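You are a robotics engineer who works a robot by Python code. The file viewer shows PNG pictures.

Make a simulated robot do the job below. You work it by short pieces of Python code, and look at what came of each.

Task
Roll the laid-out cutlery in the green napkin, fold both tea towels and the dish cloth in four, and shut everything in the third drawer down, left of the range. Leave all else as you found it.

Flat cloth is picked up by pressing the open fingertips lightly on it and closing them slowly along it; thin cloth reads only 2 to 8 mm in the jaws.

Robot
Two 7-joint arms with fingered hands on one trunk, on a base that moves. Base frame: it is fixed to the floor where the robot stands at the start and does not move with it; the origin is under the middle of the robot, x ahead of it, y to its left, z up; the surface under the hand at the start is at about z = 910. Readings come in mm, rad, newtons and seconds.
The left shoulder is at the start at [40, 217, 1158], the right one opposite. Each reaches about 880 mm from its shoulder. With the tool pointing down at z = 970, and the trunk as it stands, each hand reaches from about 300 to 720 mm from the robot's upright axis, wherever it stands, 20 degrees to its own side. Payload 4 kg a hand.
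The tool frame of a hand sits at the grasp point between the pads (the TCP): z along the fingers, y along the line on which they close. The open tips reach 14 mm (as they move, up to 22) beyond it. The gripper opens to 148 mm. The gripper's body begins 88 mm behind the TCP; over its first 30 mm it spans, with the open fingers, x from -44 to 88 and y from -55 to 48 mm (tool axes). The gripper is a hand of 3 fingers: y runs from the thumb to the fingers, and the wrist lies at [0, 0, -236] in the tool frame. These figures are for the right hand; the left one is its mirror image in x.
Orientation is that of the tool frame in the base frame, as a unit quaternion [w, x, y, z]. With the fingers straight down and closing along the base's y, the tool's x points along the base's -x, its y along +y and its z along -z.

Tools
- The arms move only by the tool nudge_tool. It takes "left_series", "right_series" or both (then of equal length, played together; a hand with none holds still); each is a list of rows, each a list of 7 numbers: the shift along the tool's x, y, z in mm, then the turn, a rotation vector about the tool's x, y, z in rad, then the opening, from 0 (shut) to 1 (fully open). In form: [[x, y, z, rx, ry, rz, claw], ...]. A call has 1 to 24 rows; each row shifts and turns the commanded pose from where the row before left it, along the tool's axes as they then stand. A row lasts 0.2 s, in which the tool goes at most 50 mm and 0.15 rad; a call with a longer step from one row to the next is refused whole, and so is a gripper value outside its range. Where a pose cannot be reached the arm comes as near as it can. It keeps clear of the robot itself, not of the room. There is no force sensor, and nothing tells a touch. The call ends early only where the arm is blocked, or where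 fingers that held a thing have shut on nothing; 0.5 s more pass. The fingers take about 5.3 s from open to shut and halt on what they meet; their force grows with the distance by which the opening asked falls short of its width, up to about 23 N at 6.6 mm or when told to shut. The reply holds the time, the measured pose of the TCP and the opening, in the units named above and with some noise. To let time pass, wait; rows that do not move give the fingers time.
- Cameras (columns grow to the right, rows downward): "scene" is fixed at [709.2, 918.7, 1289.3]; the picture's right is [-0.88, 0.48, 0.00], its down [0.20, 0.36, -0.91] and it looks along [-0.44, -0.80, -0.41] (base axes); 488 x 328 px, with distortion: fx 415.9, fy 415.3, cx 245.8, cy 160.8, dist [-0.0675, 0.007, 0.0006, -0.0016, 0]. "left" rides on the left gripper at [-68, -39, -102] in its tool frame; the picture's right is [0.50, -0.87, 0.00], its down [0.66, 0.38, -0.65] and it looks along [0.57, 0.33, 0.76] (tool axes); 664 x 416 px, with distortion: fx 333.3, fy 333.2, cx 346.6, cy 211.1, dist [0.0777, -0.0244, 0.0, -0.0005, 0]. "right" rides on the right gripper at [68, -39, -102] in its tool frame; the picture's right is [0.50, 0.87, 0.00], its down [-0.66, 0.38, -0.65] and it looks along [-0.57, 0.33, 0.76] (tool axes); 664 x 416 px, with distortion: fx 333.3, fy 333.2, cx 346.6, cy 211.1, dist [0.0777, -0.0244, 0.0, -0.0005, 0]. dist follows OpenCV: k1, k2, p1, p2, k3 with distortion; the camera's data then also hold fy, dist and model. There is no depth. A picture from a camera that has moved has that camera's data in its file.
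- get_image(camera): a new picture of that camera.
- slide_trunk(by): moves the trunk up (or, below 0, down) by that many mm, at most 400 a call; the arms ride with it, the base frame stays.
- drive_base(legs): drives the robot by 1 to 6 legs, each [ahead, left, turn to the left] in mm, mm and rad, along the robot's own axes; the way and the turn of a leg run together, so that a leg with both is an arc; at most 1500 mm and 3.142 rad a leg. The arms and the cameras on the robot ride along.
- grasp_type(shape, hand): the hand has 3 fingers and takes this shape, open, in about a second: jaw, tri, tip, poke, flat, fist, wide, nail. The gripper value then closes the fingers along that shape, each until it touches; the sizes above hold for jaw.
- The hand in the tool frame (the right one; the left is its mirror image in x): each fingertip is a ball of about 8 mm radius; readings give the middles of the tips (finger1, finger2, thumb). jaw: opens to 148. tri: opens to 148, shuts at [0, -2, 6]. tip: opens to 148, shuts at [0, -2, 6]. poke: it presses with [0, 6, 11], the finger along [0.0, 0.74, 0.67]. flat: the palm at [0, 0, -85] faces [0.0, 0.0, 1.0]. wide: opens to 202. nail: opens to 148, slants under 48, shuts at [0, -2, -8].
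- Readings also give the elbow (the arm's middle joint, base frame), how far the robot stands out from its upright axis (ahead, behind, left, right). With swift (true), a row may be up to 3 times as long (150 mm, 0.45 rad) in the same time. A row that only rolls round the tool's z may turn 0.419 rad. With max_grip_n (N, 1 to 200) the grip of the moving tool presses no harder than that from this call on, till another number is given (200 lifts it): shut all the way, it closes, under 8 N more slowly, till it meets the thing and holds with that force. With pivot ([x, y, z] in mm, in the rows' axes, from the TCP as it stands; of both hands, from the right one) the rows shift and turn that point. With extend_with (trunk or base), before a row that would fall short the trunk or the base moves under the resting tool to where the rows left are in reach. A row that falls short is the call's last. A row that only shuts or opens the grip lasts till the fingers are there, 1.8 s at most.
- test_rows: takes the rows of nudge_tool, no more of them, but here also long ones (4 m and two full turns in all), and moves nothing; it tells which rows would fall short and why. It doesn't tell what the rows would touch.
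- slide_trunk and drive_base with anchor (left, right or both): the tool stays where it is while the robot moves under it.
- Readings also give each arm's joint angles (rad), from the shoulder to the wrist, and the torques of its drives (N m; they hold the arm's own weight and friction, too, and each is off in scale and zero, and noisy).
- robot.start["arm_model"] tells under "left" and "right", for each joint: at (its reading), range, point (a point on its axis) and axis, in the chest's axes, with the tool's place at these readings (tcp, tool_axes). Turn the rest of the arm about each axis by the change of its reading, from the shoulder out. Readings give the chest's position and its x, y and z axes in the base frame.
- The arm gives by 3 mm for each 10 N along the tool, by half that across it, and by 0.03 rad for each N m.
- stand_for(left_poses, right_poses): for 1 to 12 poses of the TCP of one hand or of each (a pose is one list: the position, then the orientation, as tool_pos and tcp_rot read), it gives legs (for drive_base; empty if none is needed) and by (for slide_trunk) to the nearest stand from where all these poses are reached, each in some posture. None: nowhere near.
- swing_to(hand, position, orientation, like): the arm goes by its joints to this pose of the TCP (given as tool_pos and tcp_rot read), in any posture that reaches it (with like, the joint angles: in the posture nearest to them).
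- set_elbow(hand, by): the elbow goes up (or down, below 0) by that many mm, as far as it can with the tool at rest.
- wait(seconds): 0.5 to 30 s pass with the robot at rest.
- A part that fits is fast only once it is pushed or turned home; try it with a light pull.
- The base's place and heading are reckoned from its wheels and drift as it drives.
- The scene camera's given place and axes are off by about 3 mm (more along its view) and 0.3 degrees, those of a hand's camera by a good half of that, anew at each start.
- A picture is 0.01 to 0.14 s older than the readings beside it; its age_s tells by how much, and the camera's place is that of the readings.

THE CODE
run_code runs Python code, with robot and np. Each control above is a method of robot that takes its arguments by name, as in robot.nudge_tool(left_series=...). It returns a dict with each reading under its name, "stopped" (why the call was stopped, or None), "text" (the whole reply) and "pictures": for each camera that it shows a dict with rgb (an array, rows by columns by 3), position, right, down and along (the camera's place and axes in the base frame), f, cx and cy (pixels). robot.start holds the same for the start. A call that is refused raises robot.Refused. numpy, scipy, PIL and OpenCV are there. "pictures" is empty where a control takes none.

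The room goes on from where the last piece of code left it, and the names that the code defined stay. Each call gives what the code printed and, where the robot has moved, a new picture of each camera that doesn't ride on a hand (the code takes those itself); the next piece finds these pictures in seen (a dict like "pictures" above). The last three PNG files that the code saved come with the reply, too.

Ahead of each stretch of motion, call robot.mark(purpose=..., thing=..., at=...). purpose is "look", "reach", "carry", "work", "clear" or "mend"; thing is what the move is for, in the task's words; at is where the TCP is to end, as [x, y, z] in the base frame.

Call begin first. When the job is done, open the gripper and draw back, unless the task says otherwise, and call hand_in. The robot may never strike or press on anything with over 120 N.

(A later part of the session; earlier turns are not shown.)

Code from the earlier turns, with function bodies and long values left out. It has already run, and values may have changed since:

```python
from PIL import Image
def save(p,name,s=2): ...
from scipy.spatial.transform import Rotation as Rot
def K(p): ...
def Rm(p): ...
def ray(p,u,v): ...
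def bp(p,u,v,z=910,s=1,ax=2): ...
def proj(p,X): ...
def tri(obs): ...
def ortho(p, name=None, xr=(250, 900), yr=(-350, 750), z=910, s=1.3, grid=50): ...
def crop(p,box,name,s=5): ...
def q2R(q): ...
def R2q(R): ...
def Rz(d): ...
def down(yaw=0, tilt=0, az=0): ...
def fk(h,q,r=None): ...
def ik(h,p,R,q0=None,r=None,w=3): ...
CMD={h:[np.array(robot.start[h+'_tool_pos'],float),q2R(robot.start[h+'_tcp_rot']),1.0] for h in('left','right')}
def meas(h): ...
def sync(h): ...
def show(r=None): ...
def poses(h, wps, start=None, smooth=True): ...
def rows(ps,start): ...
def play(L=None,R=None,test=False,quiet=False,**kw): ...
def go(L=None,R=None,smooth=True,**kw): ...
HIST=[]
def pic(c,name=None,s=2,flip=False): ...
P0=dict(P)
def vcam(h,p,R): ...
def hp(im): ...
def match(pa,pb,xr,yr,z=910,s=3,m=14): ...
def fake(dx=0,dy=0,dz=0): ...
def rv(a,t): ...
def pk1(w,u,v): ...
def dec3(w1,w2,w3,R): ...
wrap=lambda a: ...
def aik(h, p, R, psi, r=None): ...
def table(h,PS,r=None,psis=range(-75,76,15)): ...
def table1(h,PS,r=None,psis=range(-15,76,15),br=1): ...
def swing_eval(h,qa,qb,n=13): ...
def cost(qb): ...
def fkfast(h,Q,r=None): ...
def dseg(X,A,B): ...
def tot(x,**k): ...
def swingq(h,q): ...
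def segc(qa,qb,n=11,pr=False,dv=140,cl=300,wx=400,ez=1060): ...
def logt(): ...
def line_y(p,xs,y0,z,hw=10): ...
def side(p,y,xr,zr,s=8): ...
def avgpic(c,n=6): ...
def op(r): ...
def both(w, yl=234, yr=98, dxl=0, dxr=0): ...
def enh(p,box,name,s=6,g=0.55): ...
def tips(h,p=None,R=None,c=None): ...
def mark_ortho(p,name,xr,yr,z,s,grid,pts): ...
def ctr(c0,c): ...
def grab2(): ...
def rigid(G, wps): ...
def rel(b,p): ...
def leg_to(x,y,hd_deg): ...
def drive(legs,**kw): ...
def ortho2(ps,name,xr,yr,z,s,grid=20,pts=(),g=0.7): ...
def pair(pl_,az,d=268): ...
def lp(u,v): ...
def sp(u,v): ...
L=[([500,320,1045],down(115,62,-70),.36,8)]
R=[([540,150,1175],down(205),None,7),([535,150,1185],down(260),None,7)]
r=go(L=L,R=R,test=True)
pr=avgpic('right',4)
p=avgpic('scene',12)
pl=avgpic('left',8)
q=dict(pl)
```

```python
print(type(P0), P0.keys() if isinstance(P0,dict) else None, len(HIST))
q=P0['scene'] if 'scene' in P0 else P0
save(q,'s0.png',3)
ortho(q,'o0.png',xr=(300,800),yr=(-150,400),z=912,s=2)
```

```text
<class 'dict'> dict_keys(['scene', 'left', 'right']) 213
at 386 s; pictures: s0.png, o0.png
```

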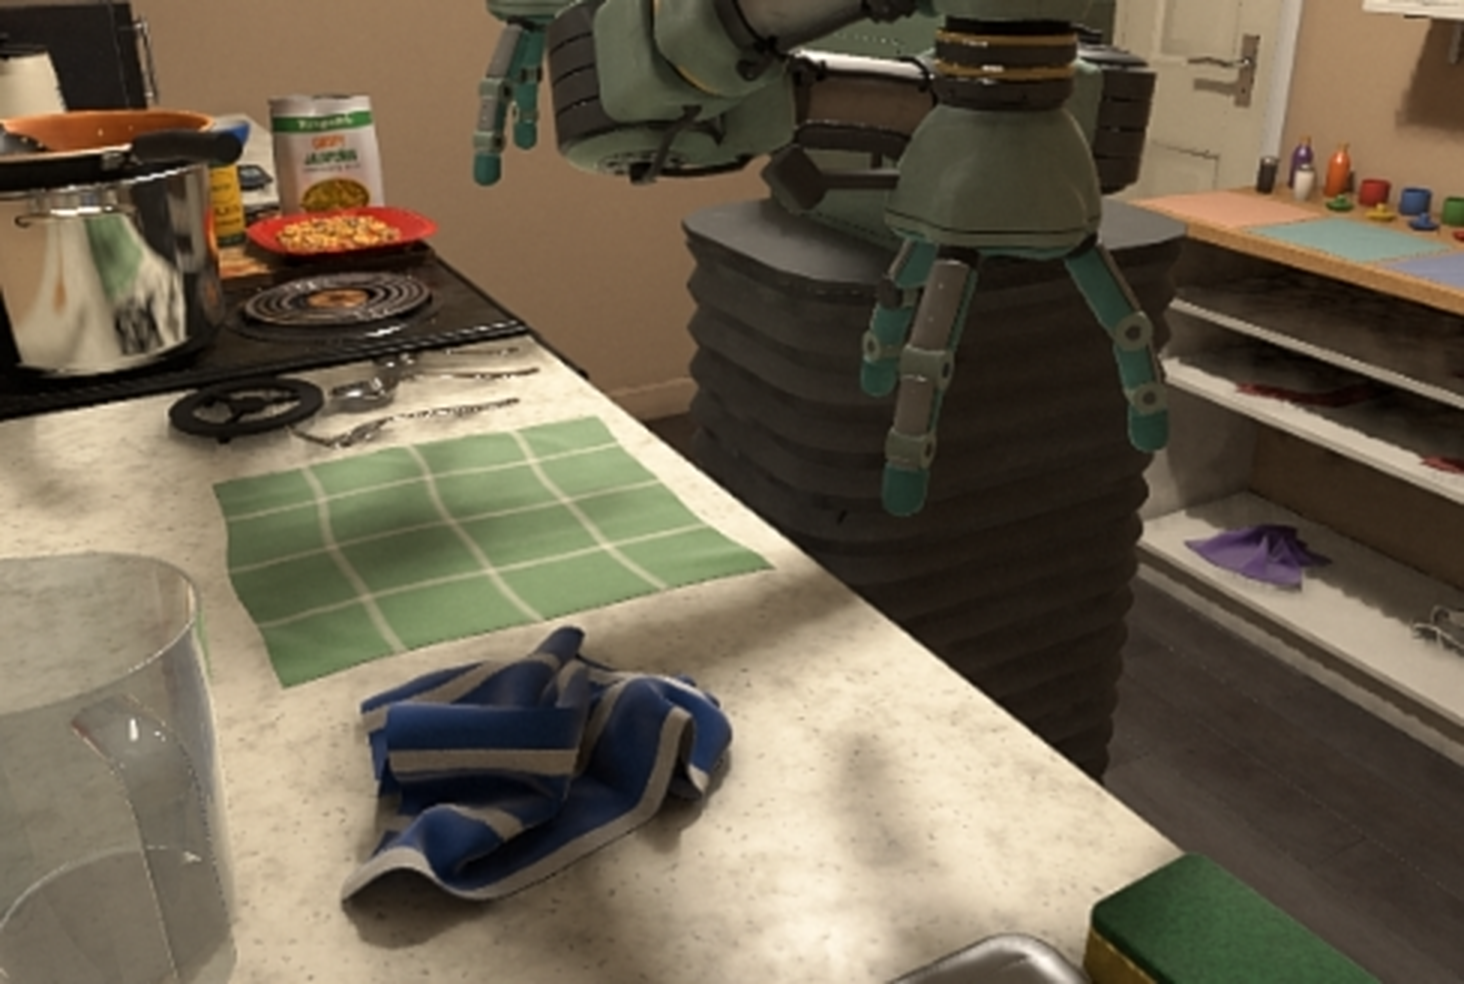

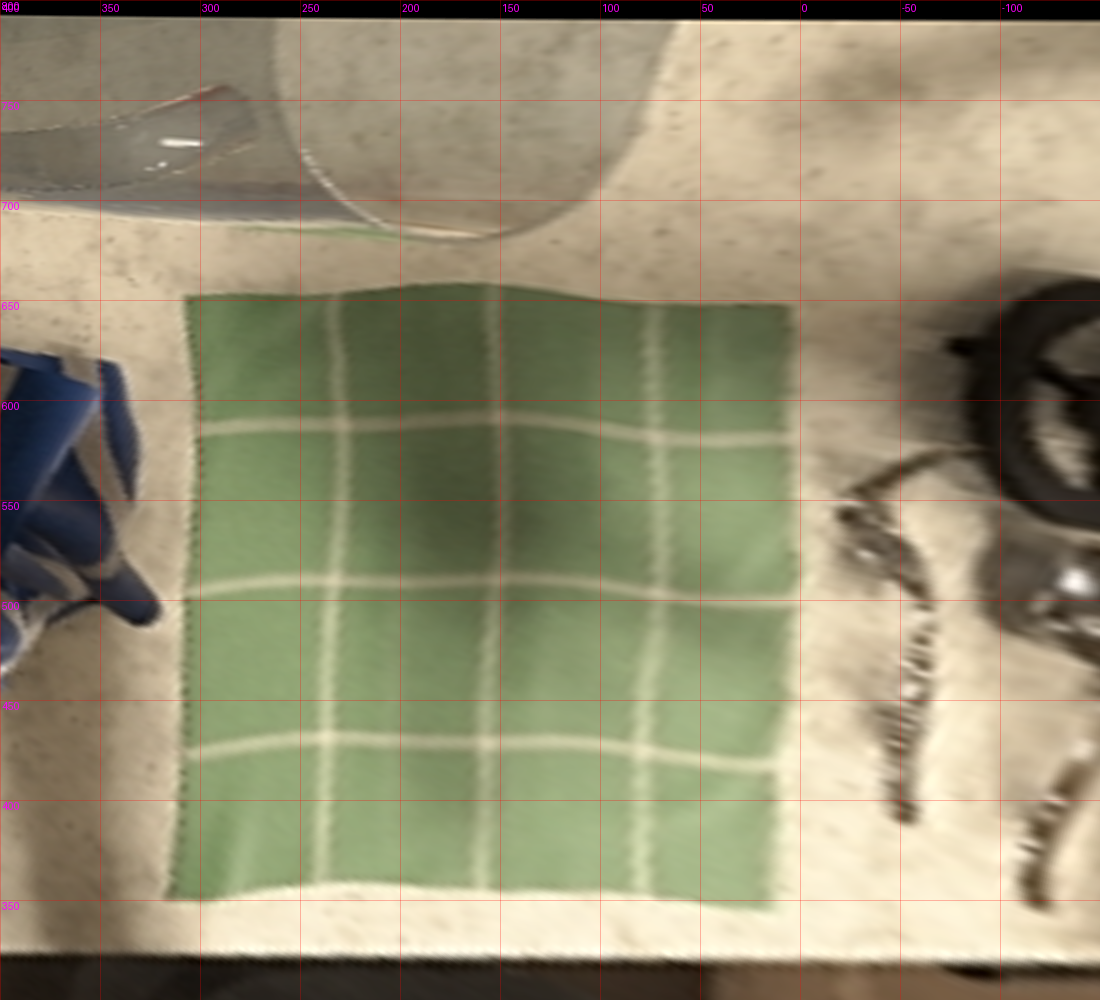

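```python
def sc(u,v): return (p,80+(u+.5)/8-.5,(v+.5)/8-.5,1)
def lc(u,v): return (pl,663-(190+(u+.5)/4-.5),415-(10+(v+.5)/4-.5),1)
for n,a,b in [('corner',(272,1092),(360,1230)),('stripe end',(435,765),(345,783)),('cross',(315,490),(208,580)),('fold',(183,862),(122,905)),('strip cornerA',(375,1238),(515,1380)),('strip cornerB',(487,1200),(648,1322)),('spoon',(445,985),(505,1050)),('handle tip',(532,495),(378,510)),('ruffle tip',(735,580),(618,506)),('strip stripe',(497,762),(455,765))]:
    print(n,tri([sc(*a),lc(*b)]))
print(tips('right'))
```

```text
corner (array([ 574.3 ,  153.08, 1004.47]), [2.4, 2.4])
stripe end (array([ 535.72,  187.99, 1088.45]), [1.9, 1.9])
cross (array([ 551.28,  167.55, 1148.05]), [2.4, 2.4])
fold (array([ 589.92,  190.31, 1079.14]), [3.3, 3.3])
strip cornerA (array([554.3 , 155.22, 964.36]), [1.1, 1.1])
strip cornerB (array([524.45, 147.43, 964.43]), [2.1, 2.1])
spoon (array([ 530.78,  156.86, 1026.63]), [0.9, 0.9])
handle tip (array([ 507.52,  178.38, 1143.52]), [4.2, 4.2])
ruffle tip (array([ 461.84,  181.86, 1120.94]), [3.0, 3.0])
strip stripe (array([ 516.6 ,  173.92, 1084.56]), [0.0, 0.0])
[[ 540.14  156.13 1179.  ]
 [ 537.74  142.48 1179.  ]
 [ 527.12  151.39 1179.  ]]
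at 386 s; pictures: none, as the robot has not moved
```

```python
def crop_at(q,X,half_mm=150,out=600,flip=False,g=0.65):
    uv=proj(q,[X])[0]; d=np.dot(np.array(X)-q['position'],q['along']); h=half_mm*q['f']/d
    im=Image.fromarray(((np.asarray(q['rgb'])/255.)**g*255).astype(np.uint8)).crop((int(uv[0]-h),int(uv[1]-h),int(uv[0]+h),int(uv[1]+h))).resize((out,out),Image.BICUBIC)
    return im.rotate(180) if flip else im
def sheet(ims,name,cols=3):
    w,h=ims[0].size; n=len(ims); I=Image.new('RGB',(w*cols,h*((n+cols-1)//cols)))
    for i,m in enumerate(ims): I.paste(m,((i%cols)*w,(i//cols)*h))
    I.save(name)
ims=[crop_at(HIST[i][1],X,flip=HIST[i][0]=='left') for i,X in [(187,(530,150,1030)),(191,(530,150,1030)),(192,(530,150,1030)),(194,(530,150,1040)),(203,(530,150,1080)),(205,(530,150,1080))]]
sheet(ims,'a.png')
ims=[Image.fromarray(((np.asarray(HIST[i][1]['rgb'])/255.)**.7*255).astype(np.uint8)).resize((930,582),Image.BICUBIC) for i in (176,177,180,181)]
sheet(ims,'b.png',2)
ims=[crop_at(HIST[i][1],(600,180,930),180,700) for i in (179,182)]
sheet(ims,'c.png',2)
```

```text
at 386 s; pictures: a.png, b.png, c.png
```

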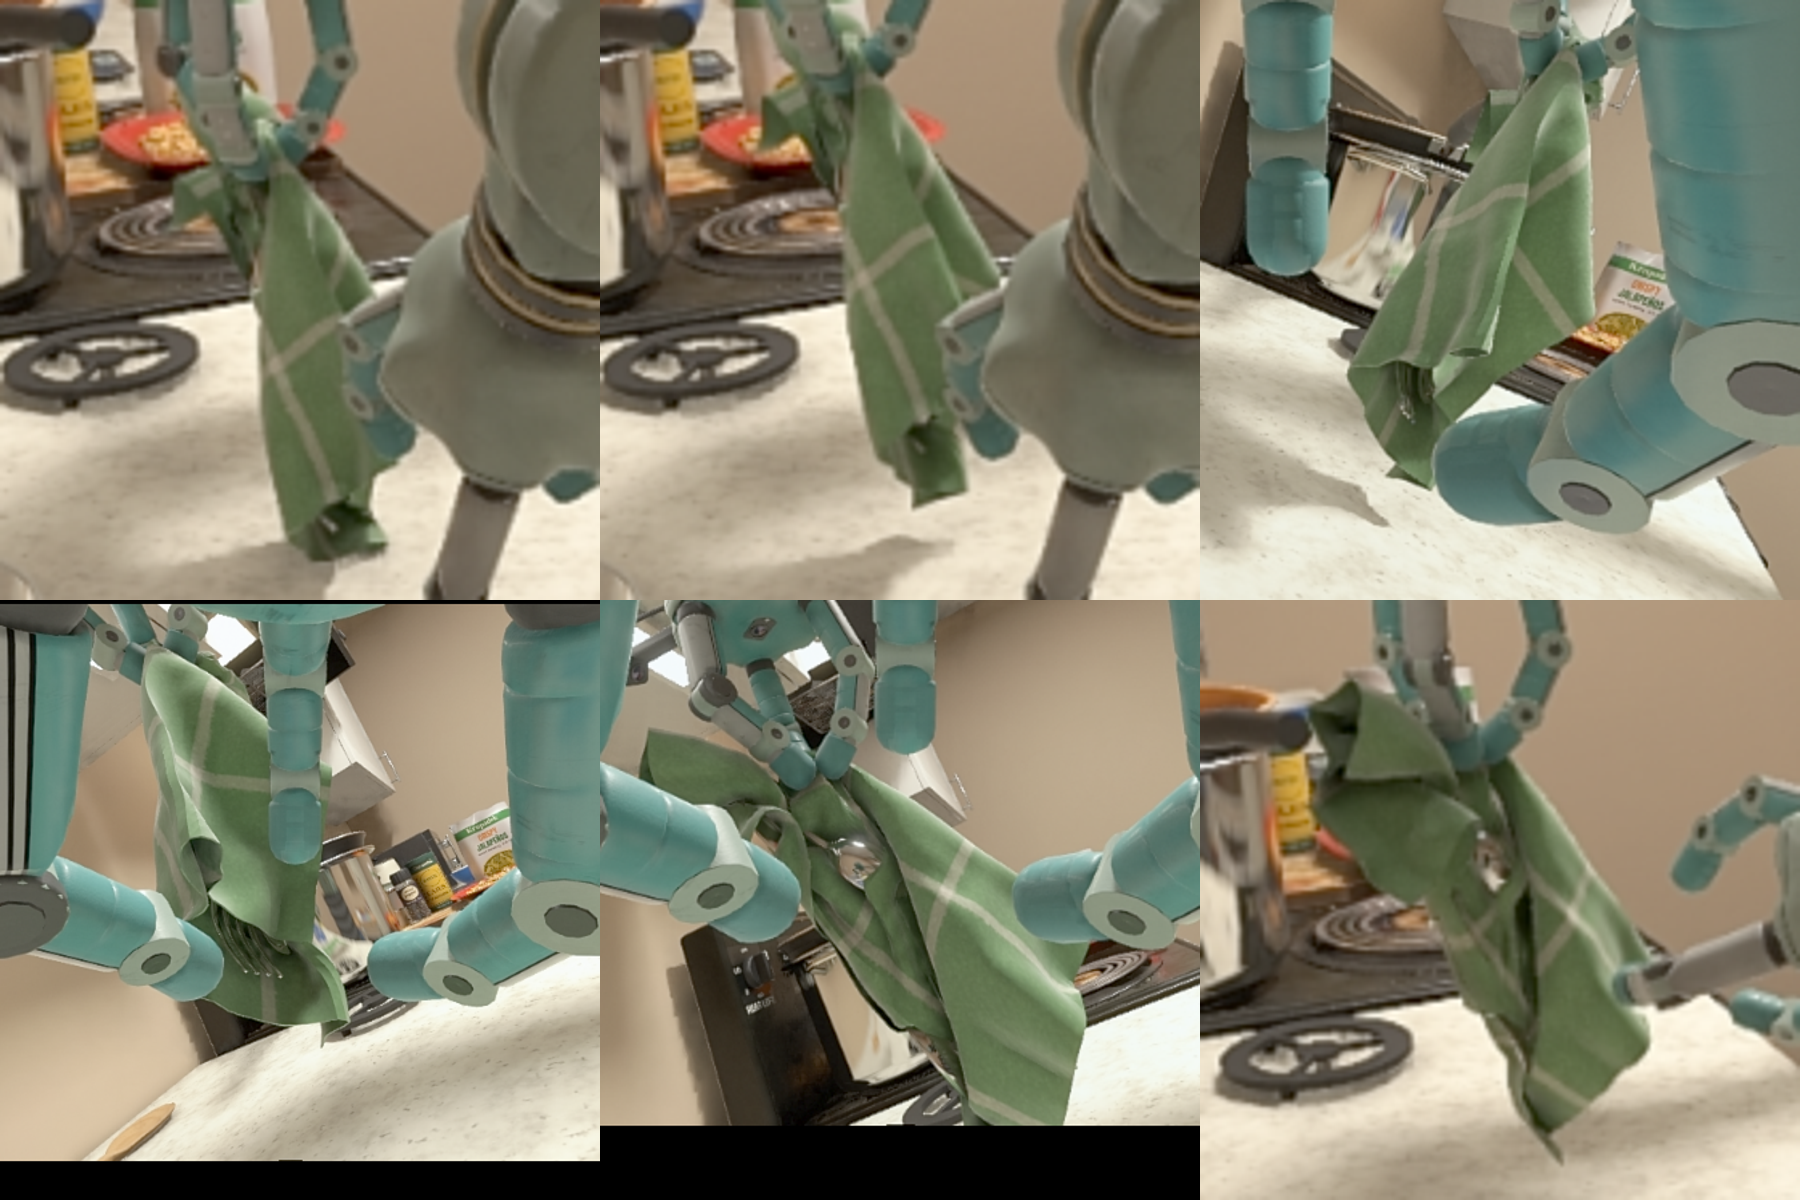

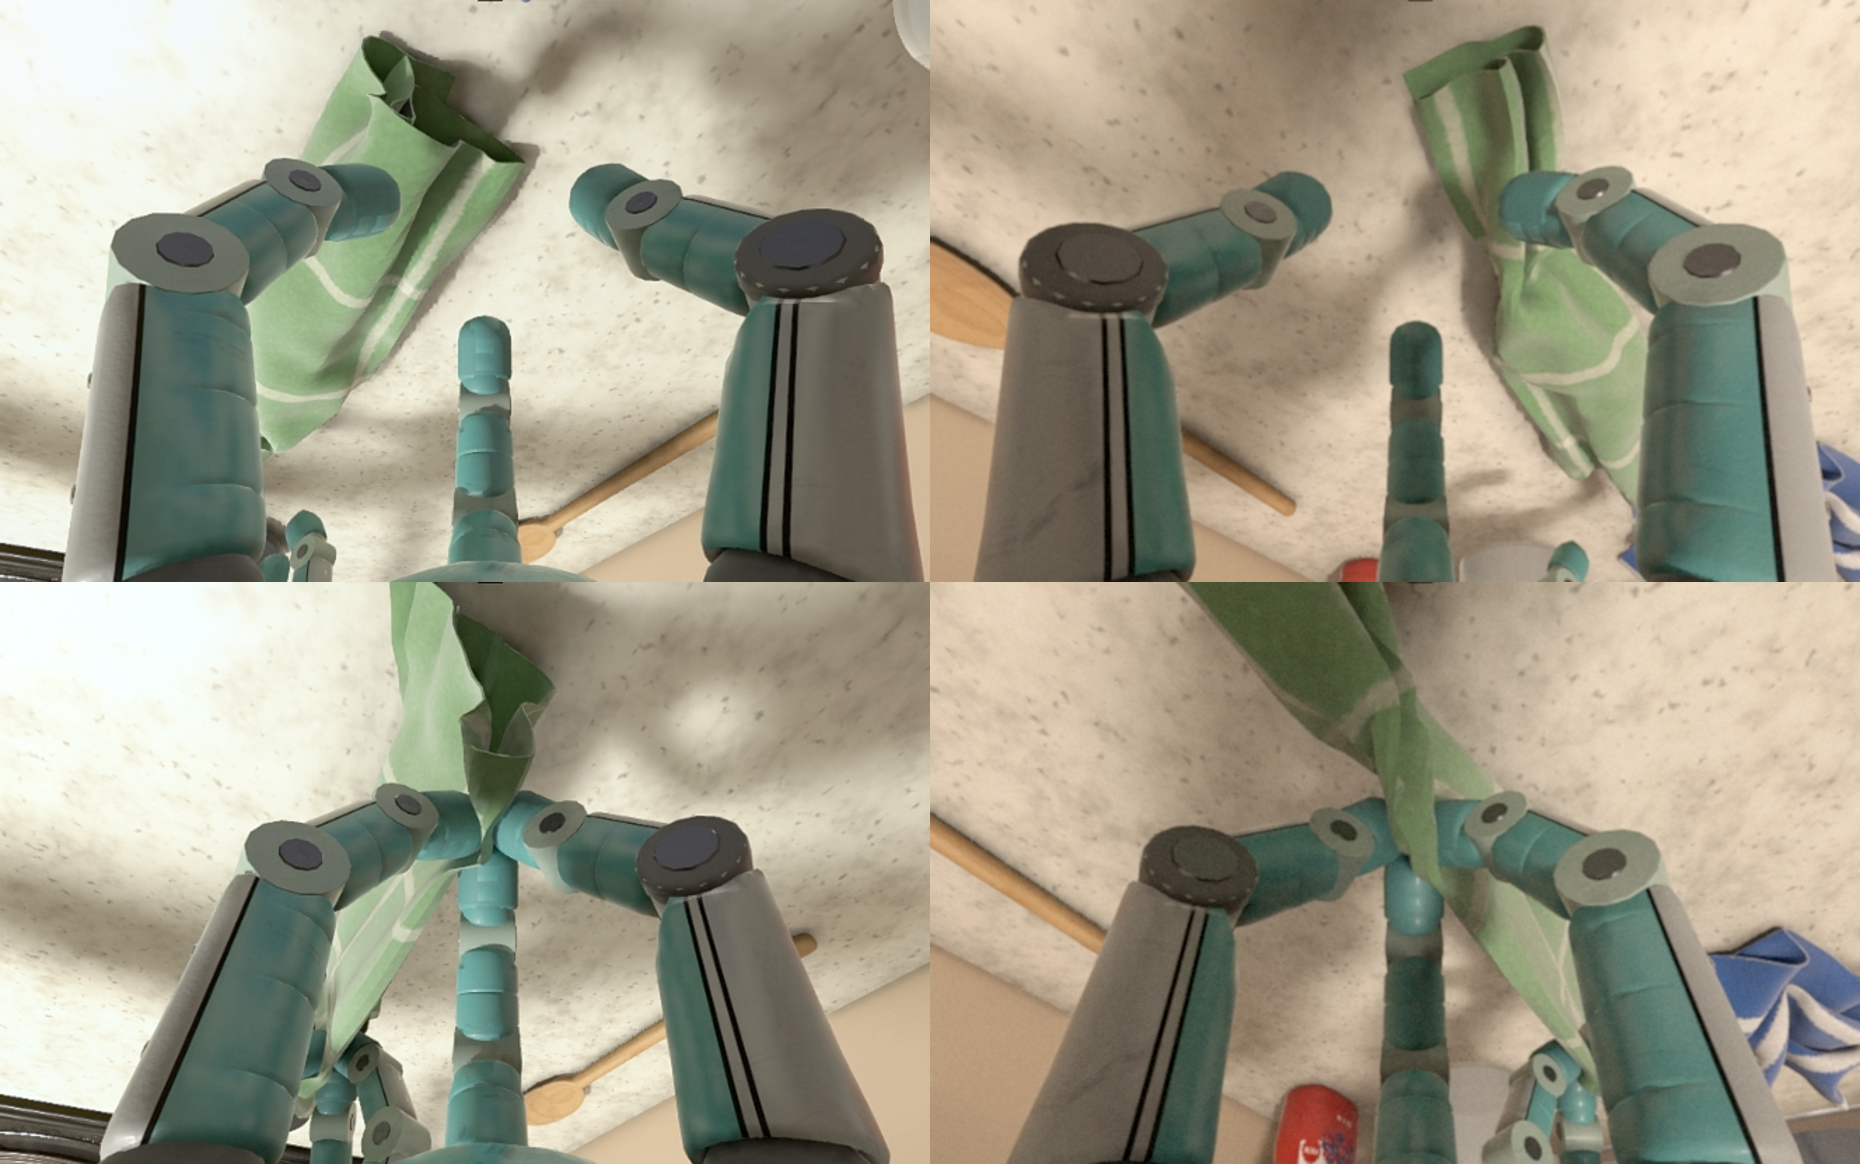

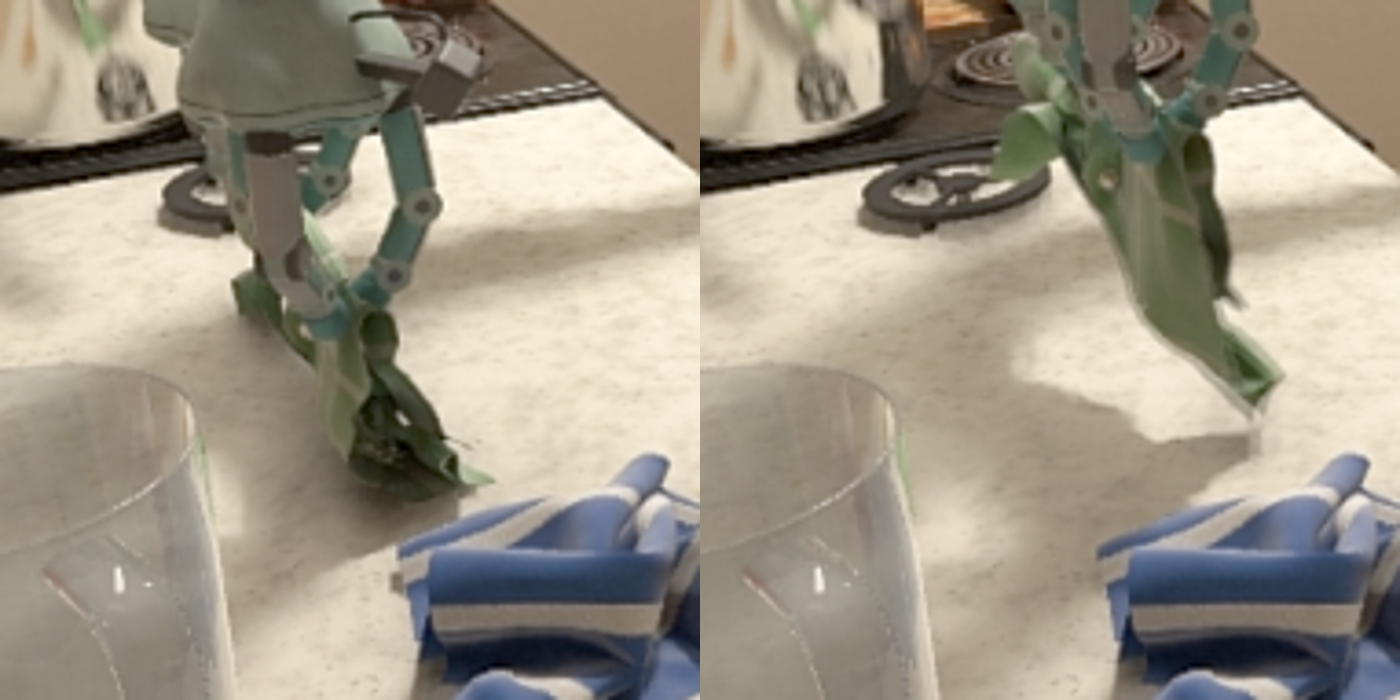

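```python
def big(i,name,s=2.4,g=.65):
    q=HIST[i][1]; im=Image.fromarray(((np.asarray(q['rgb'])/255.)**g*255).astype(np.uint8)); im=im.resize((int(im.width*s),int(im.height*s)),Image.BICUBIC)
    (im.rotate(180) if HIST[i][0]=='left' else im).save(name)
big(196,'a.png'); big(200,'b.png'); big(204,'c.png')
```

```text
at 386 s; pictures: a.png, b.png, c.png
```

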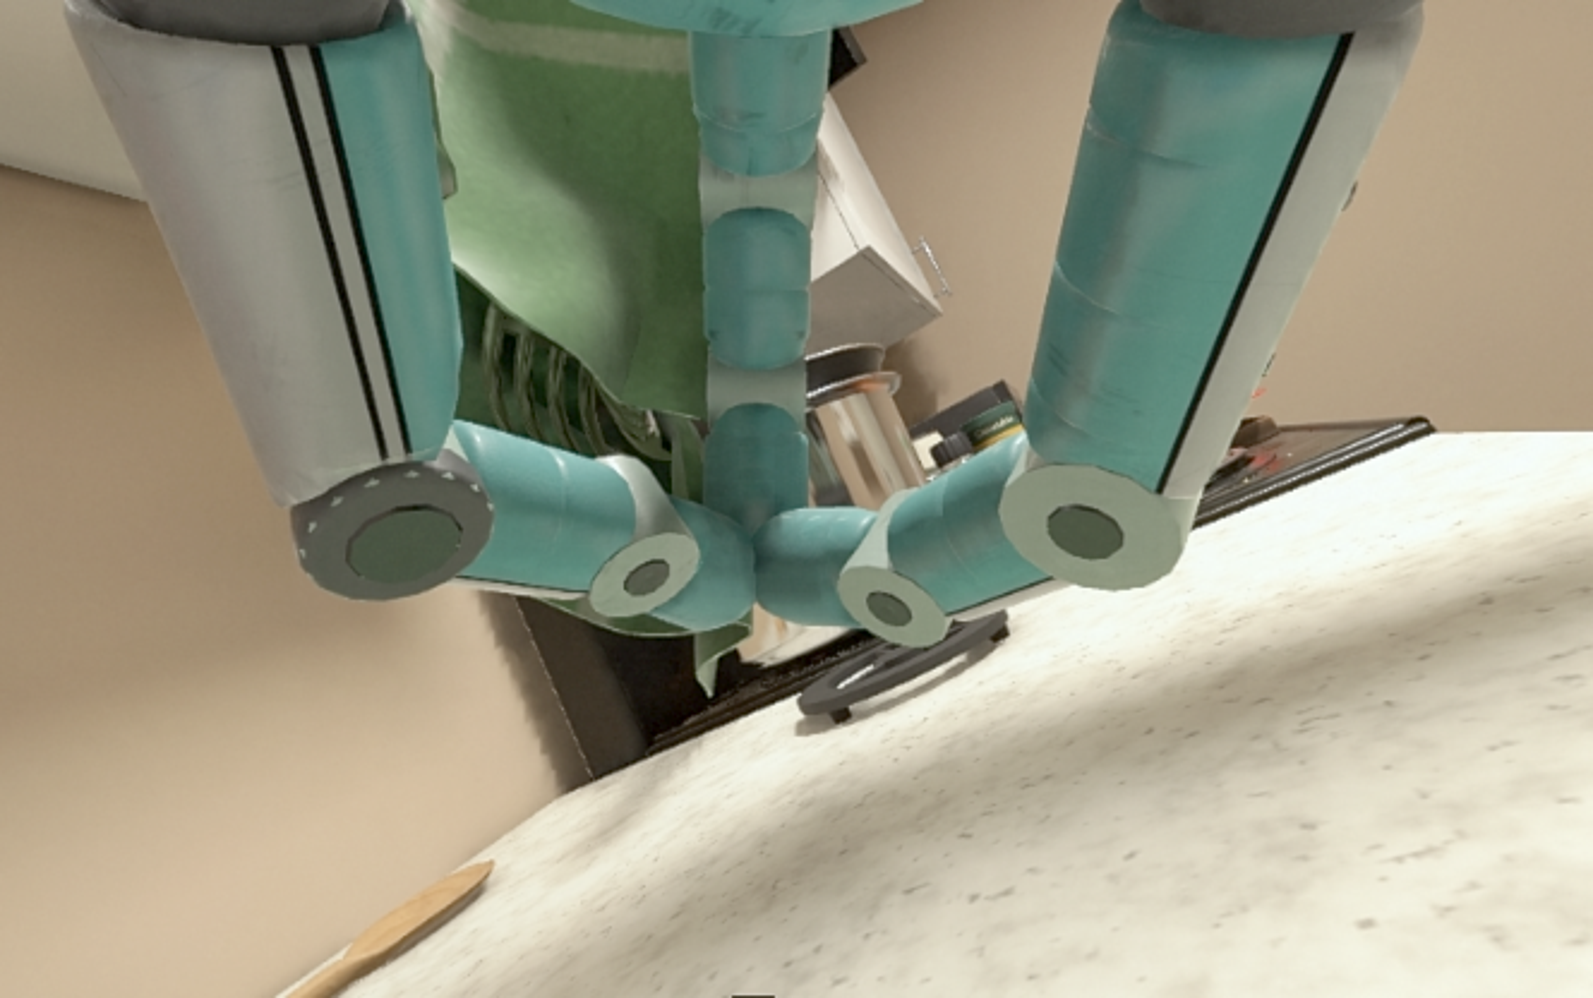

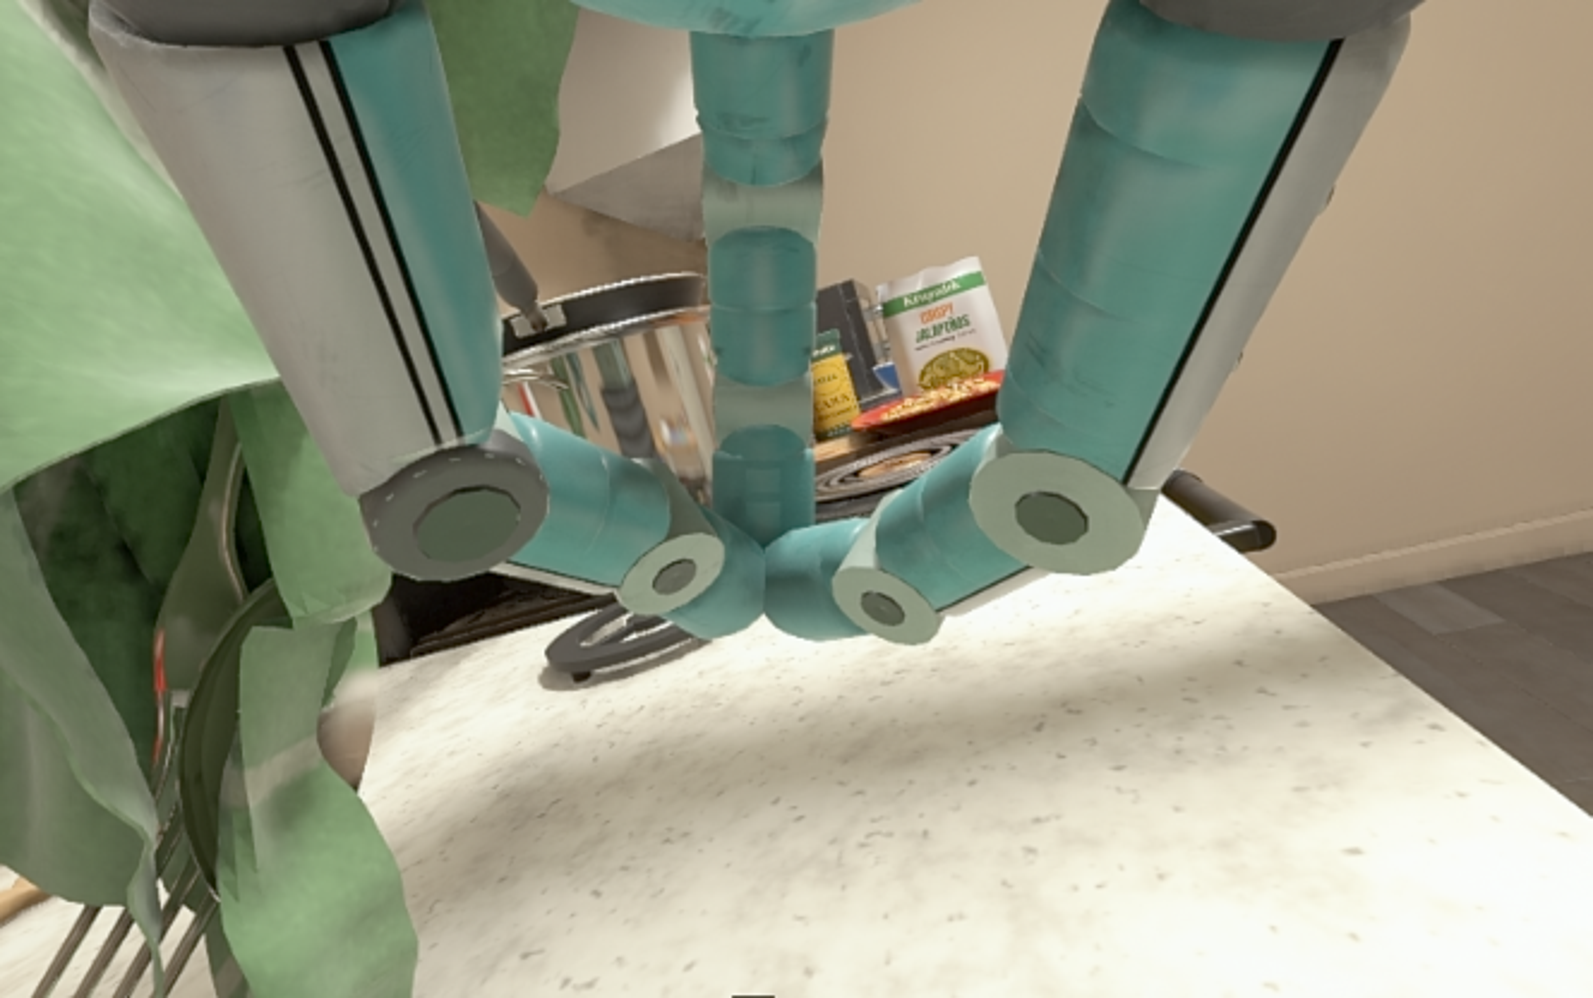

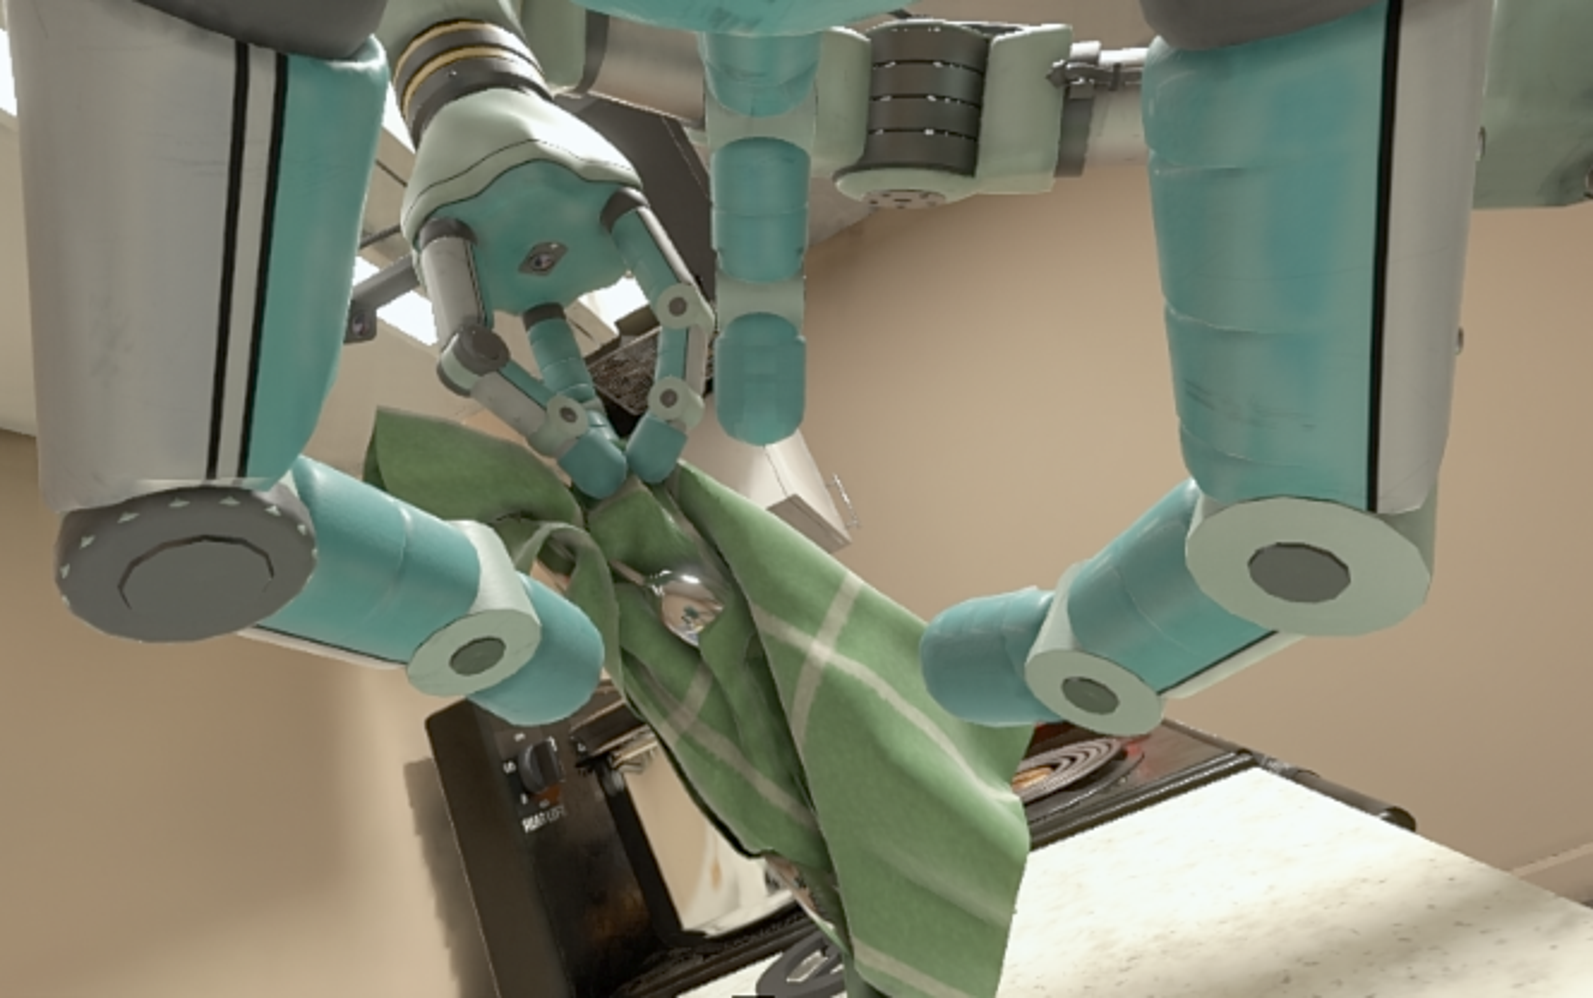

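```python
C=np.array([461.8,181.9,1121])
for y in (140,170,200,220,240,255):
    X=bp(p,80+742/8,410/8,y,1,ax=1); uv=proj(pl,[X])[0]; uvr=proj(pr,[X])[0]
    print(y,X.round(),'d corner',np.linalg.norm(X-C).round(),'in d.png',((663-uv[0]-190)*4).round(),((415-uv[1]-10)*4).round(),'right2x',(uvr*2).round())
print('top',tri([sc(680,148),lc(362,75)]))
print('right view of corner',proj(pr,[C])*2)
pr=avgpic('right',4); enh(pr,(60,0,480,240),'c.png',3,0.7)
enh(p,(120,10,185,80),'d.png',14,0.6)
```

```text
140 [ 439.  140. 1152.] d corner 57.0 in d.png 670.0 398.0 right2x [221. 191.]
170 [ 450.  170. 1158.] d corner 40.0 in d.png 616.0 339.0 right2x [256.  61.]
200 [ 460.  200. 1163.] d corner 46.0 in d.png 549.0 269.0 right2x [ 305. -126.]
220 [ 467.  220. 1166.] d corner 60.0 in d.png 496.0 212.0 right2x [ 352. -304.]
240 [ 474.  240. 1170.] d corner 77.0 in d.png 435.0 145.0 right2x [ 421. -541.]
255 [ 479.  255. 1173.] d corner 91.0 in d.png 381.0 87.0 right2x [-20000. -20000.]
top (array([ 475.15,  200.62, 1219.28]), [4.2, 4.2])
right view of corner [[406.05 -22.91]]
at 386 s; pictures: c.png, d.png
```

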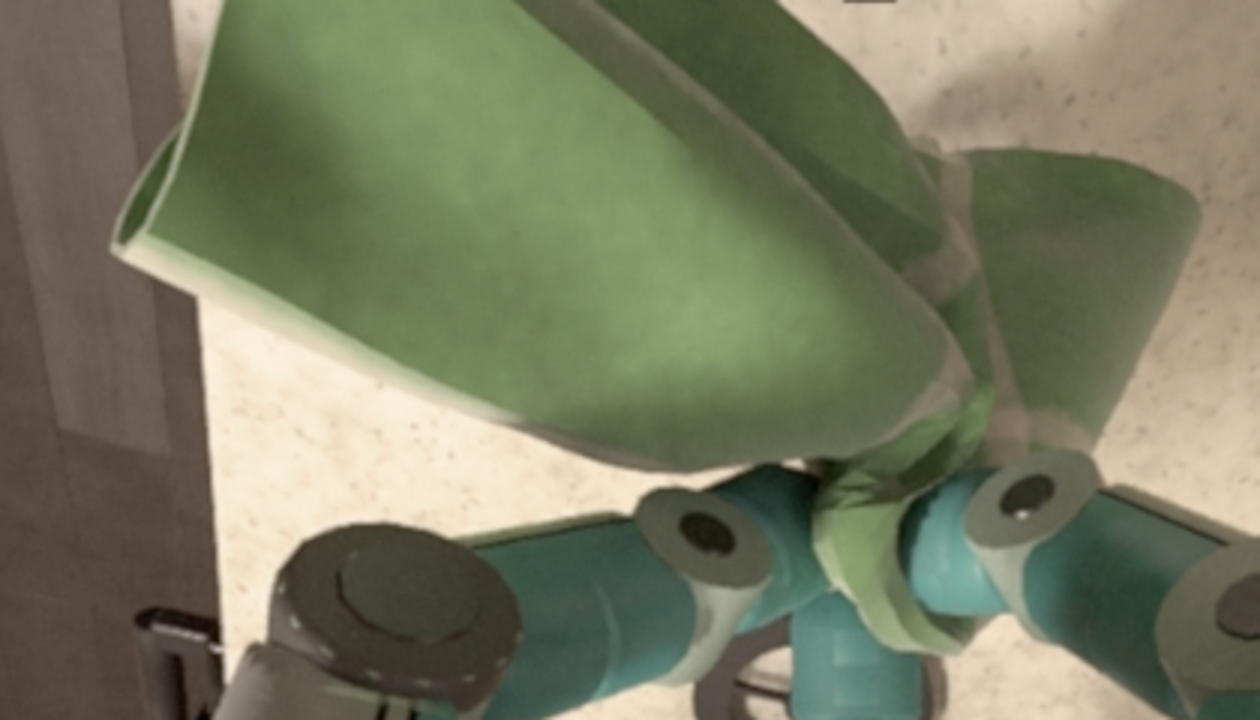

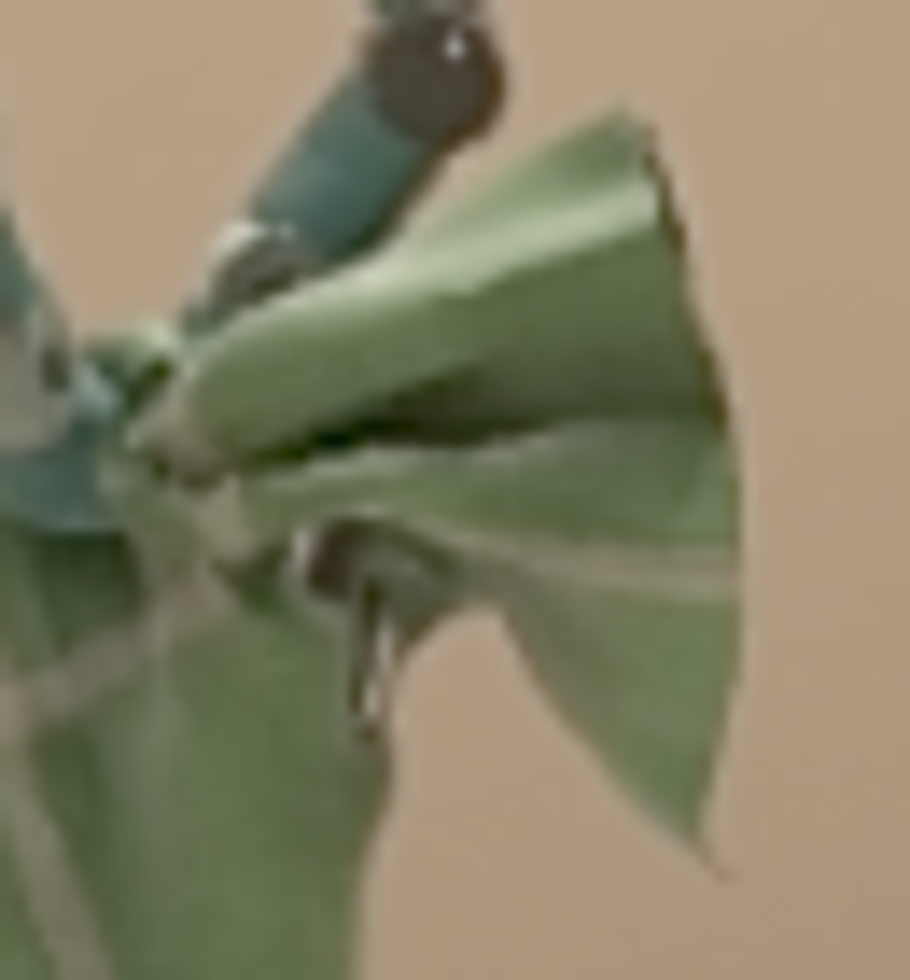

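```python
def U(v): v=np.array(v,float); return v/np.linalg.norm(v)
def frame(z,y,roll=0):
    z=U(z); y=U(np.array(y)-np.dot(y,z)*z); R=np.c_[np.cross(y,z),y,z]
    return R@Rot.from_rotvec([0,0,np.radians(roll)]).as_matrix()
def ang(R1,R2): return np.linalg.norm(Rot.from_matrix(R1.T@R2).as_rotvec())
n=U([.74,.52,-.44]); a=U([.575,-.82,0])
print(robot.start['arm_model']['left'])
for k in (0,120,-120):
    R=frame(a,n,k); print(k,'turn',ang(CMD['left'][1],R).round(2),'cam dir',(R@[-68,-39,0]).round())
    go(L=[(np.array([471,186,1141])-60*a,R,.25,20)],test=True)
```

```text
{'at': [1.66923, -0.02164, 1.16099, 1.87955, 0.35919, 2.50088, 1.80868], 'range': [[-1.15192, 2.96706], [-0.40143, 2.56563], [-2.56563, 2.56563], [0.03491, 2.51327], [-2.86234, 2.86234], [-2.86234, 2.86234], [-3.00197, 3.00197]], 'point': [[34.8, 145.0, 1.2], [34.8, 215.2, 1.2], [143.7, 212.8, 12.5], [397.3, 234.8, 50.8], [397.0, 320.7, 88.4], [336.1, 486.9, 154.4], [336.6, 487.0, 99.4]], 'axis': [[0.0, -1.0, -0.0012], [-0.1027, -0.0012, 0.9947], [-0.9945, 0.0218, -0.1027], [-0.1028, -0.3995, 0.9109], [0.3223, -0.8798, -0.3494], [-0.2086, -0.8423, 0.4969], [-0.0091, -0.0016, 1.0]], 'slides': [False, False, False, False, False, False, False], 'tcp': [338.3, 487.3, -81.3], 'tool_axes': [[-1.0, 0.0, -0.0091], [0.0, 1.0, 0.0016], [0.0091, 0.0016, -1.0]]}
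0 turn 2.73 cam dir [-4. -3. 78.]
left rows 20 max step 7.1 0.136
left hand would fall short: row 13, 14, 15, 17 (row 13: joint 4, 5 at its end (1 is at the shoulder); short by 5.0 mm and 0.07 rad; the last pose is in reach with the trunk moved by -100.0 mm; with extend_with the robot looks for a place from which the rows are in reach)
left fingertips at the last pose, as now bent (base frame): [[464.0, 247.0, 1160.0], [442.0, 231.0, 1106.0], [415.0, 212.0, 1156.0]]
120 turn 1.56 cam dir [-53. -37. -44.]
left rows 20 max step 7.1 0.078
left hand would fall short: row 20 (row 20: joint 4 at its end (1 is at the shoulder); short by 8.0 mm and 0.087 rad; the last pose is in reach with the trunk moved by -100.0 mm; with extend_with the robot looks for a place from which the rows are in reach)
left fingertips at the last pose, as now bent (base frame): [[415.0, 212.0, 1156.0], [464.0, 247.0, 1160.0], [442.0, 232.0, 1106.0]]
-120 turn 0.82 cam dir [ 58.  40. -34.]
left rows 20 max step 7.1 0.041
left hand would fall short: row 19, 20 (row 19: joint 4, 5 at its end (1 is at the shoulder); short by 8.0 mm and 0.035 rad; the last pose is in reach with the trunk moved by -100.0 mm; with extend_with the robot looks for a place from which the rows are in reach)
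left fingertips at the last pose, as now bent (base frame): [[442.0, 231.0, 1105.0], [415.0, 212.0, 1156.0], [464.0, 247.0, 1160.0]]
at 386 s; pictures: scene
```

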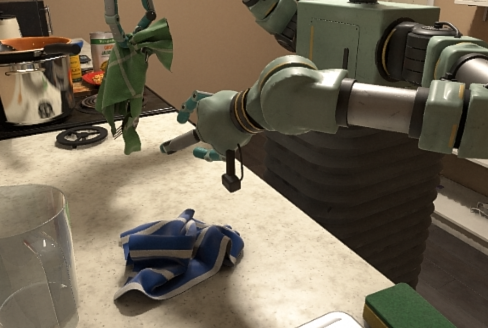

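```python
Q=Rz(-20); c0=np.array([535,150,0.])
T=lambda X: Q@(np.array(X,float)-c0)+c0
a2=Q@a; n2=Q@n; G=T([471,186,1141]); RL=frame(a2,n2,120)
print(G,a2,n2,ang(CMD['left'][1],RL))
r=go(L=[(G-60*a2,RL,.28,12)],R=[(None,down(240),None,12)],test=True)
if 'every row' in r['text']:
    robot.mark(purpose='mend',thing='green napkin',at=(G-60*a2).tolist())
    L=poses('left',[(G-60*a2,RL,.28,12)]); Rr=poses('right',[(None,down(240),None,6),(None,None,None,6)])
    play(L,Rr)
    p=avgpic('scene',6); pl=avgpic('left',3)
    enh(p,(80,0,220,165),'c.png',7,0.6); save(pl,'l.png',2)
```

```text
[ 487.17  205.72 1141.  ] [ 0.26 -0.97  0.  ] [ 0.87  0.23 -0.44] 1.4628040284448327
left rows 12 max step 9.6 0.122
right rows 12 max step 0.0 0.029
every row is in reach
left fingertips at the last pose, as now bent (base frame): [[443.0, 250.0, 1157.0], [501.0, 265.0, 1160.0], [476.0, 258.0, 1106.0]]
right fingertips at the last pose, as now bent (base frame): [[542.0, 154.0, 1181.0], [534.0, 141.0, 1181.0], [526.0, 155.0, 1181.0]]
L [ 471.4  263.1 1140.9] err [-0.2  -0.56 -0.1 ] [0.  0.1 0.1] w 39.6 q [ 1.39  1.05 -1.37  2.13 -0.46  0.29  1.77] elb [245.0, 717.0, 1123.0]
R [ 534.7  150.4 1184.4] err [-0.3  0.4 -0.6] [-0.1  0.2  0.4] w 11.5 q [ 2.24  0.15 -1.92  1.1  -1.59  2.08 -2.46] elb [336.0, -46.0, 1372.0]
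t 389.1 stopped None base [3.4, 197.2, 0.006] chest [7.4, 198.9, 1152.6]
at 389 s; pictures: scene, c.png, l.png
```

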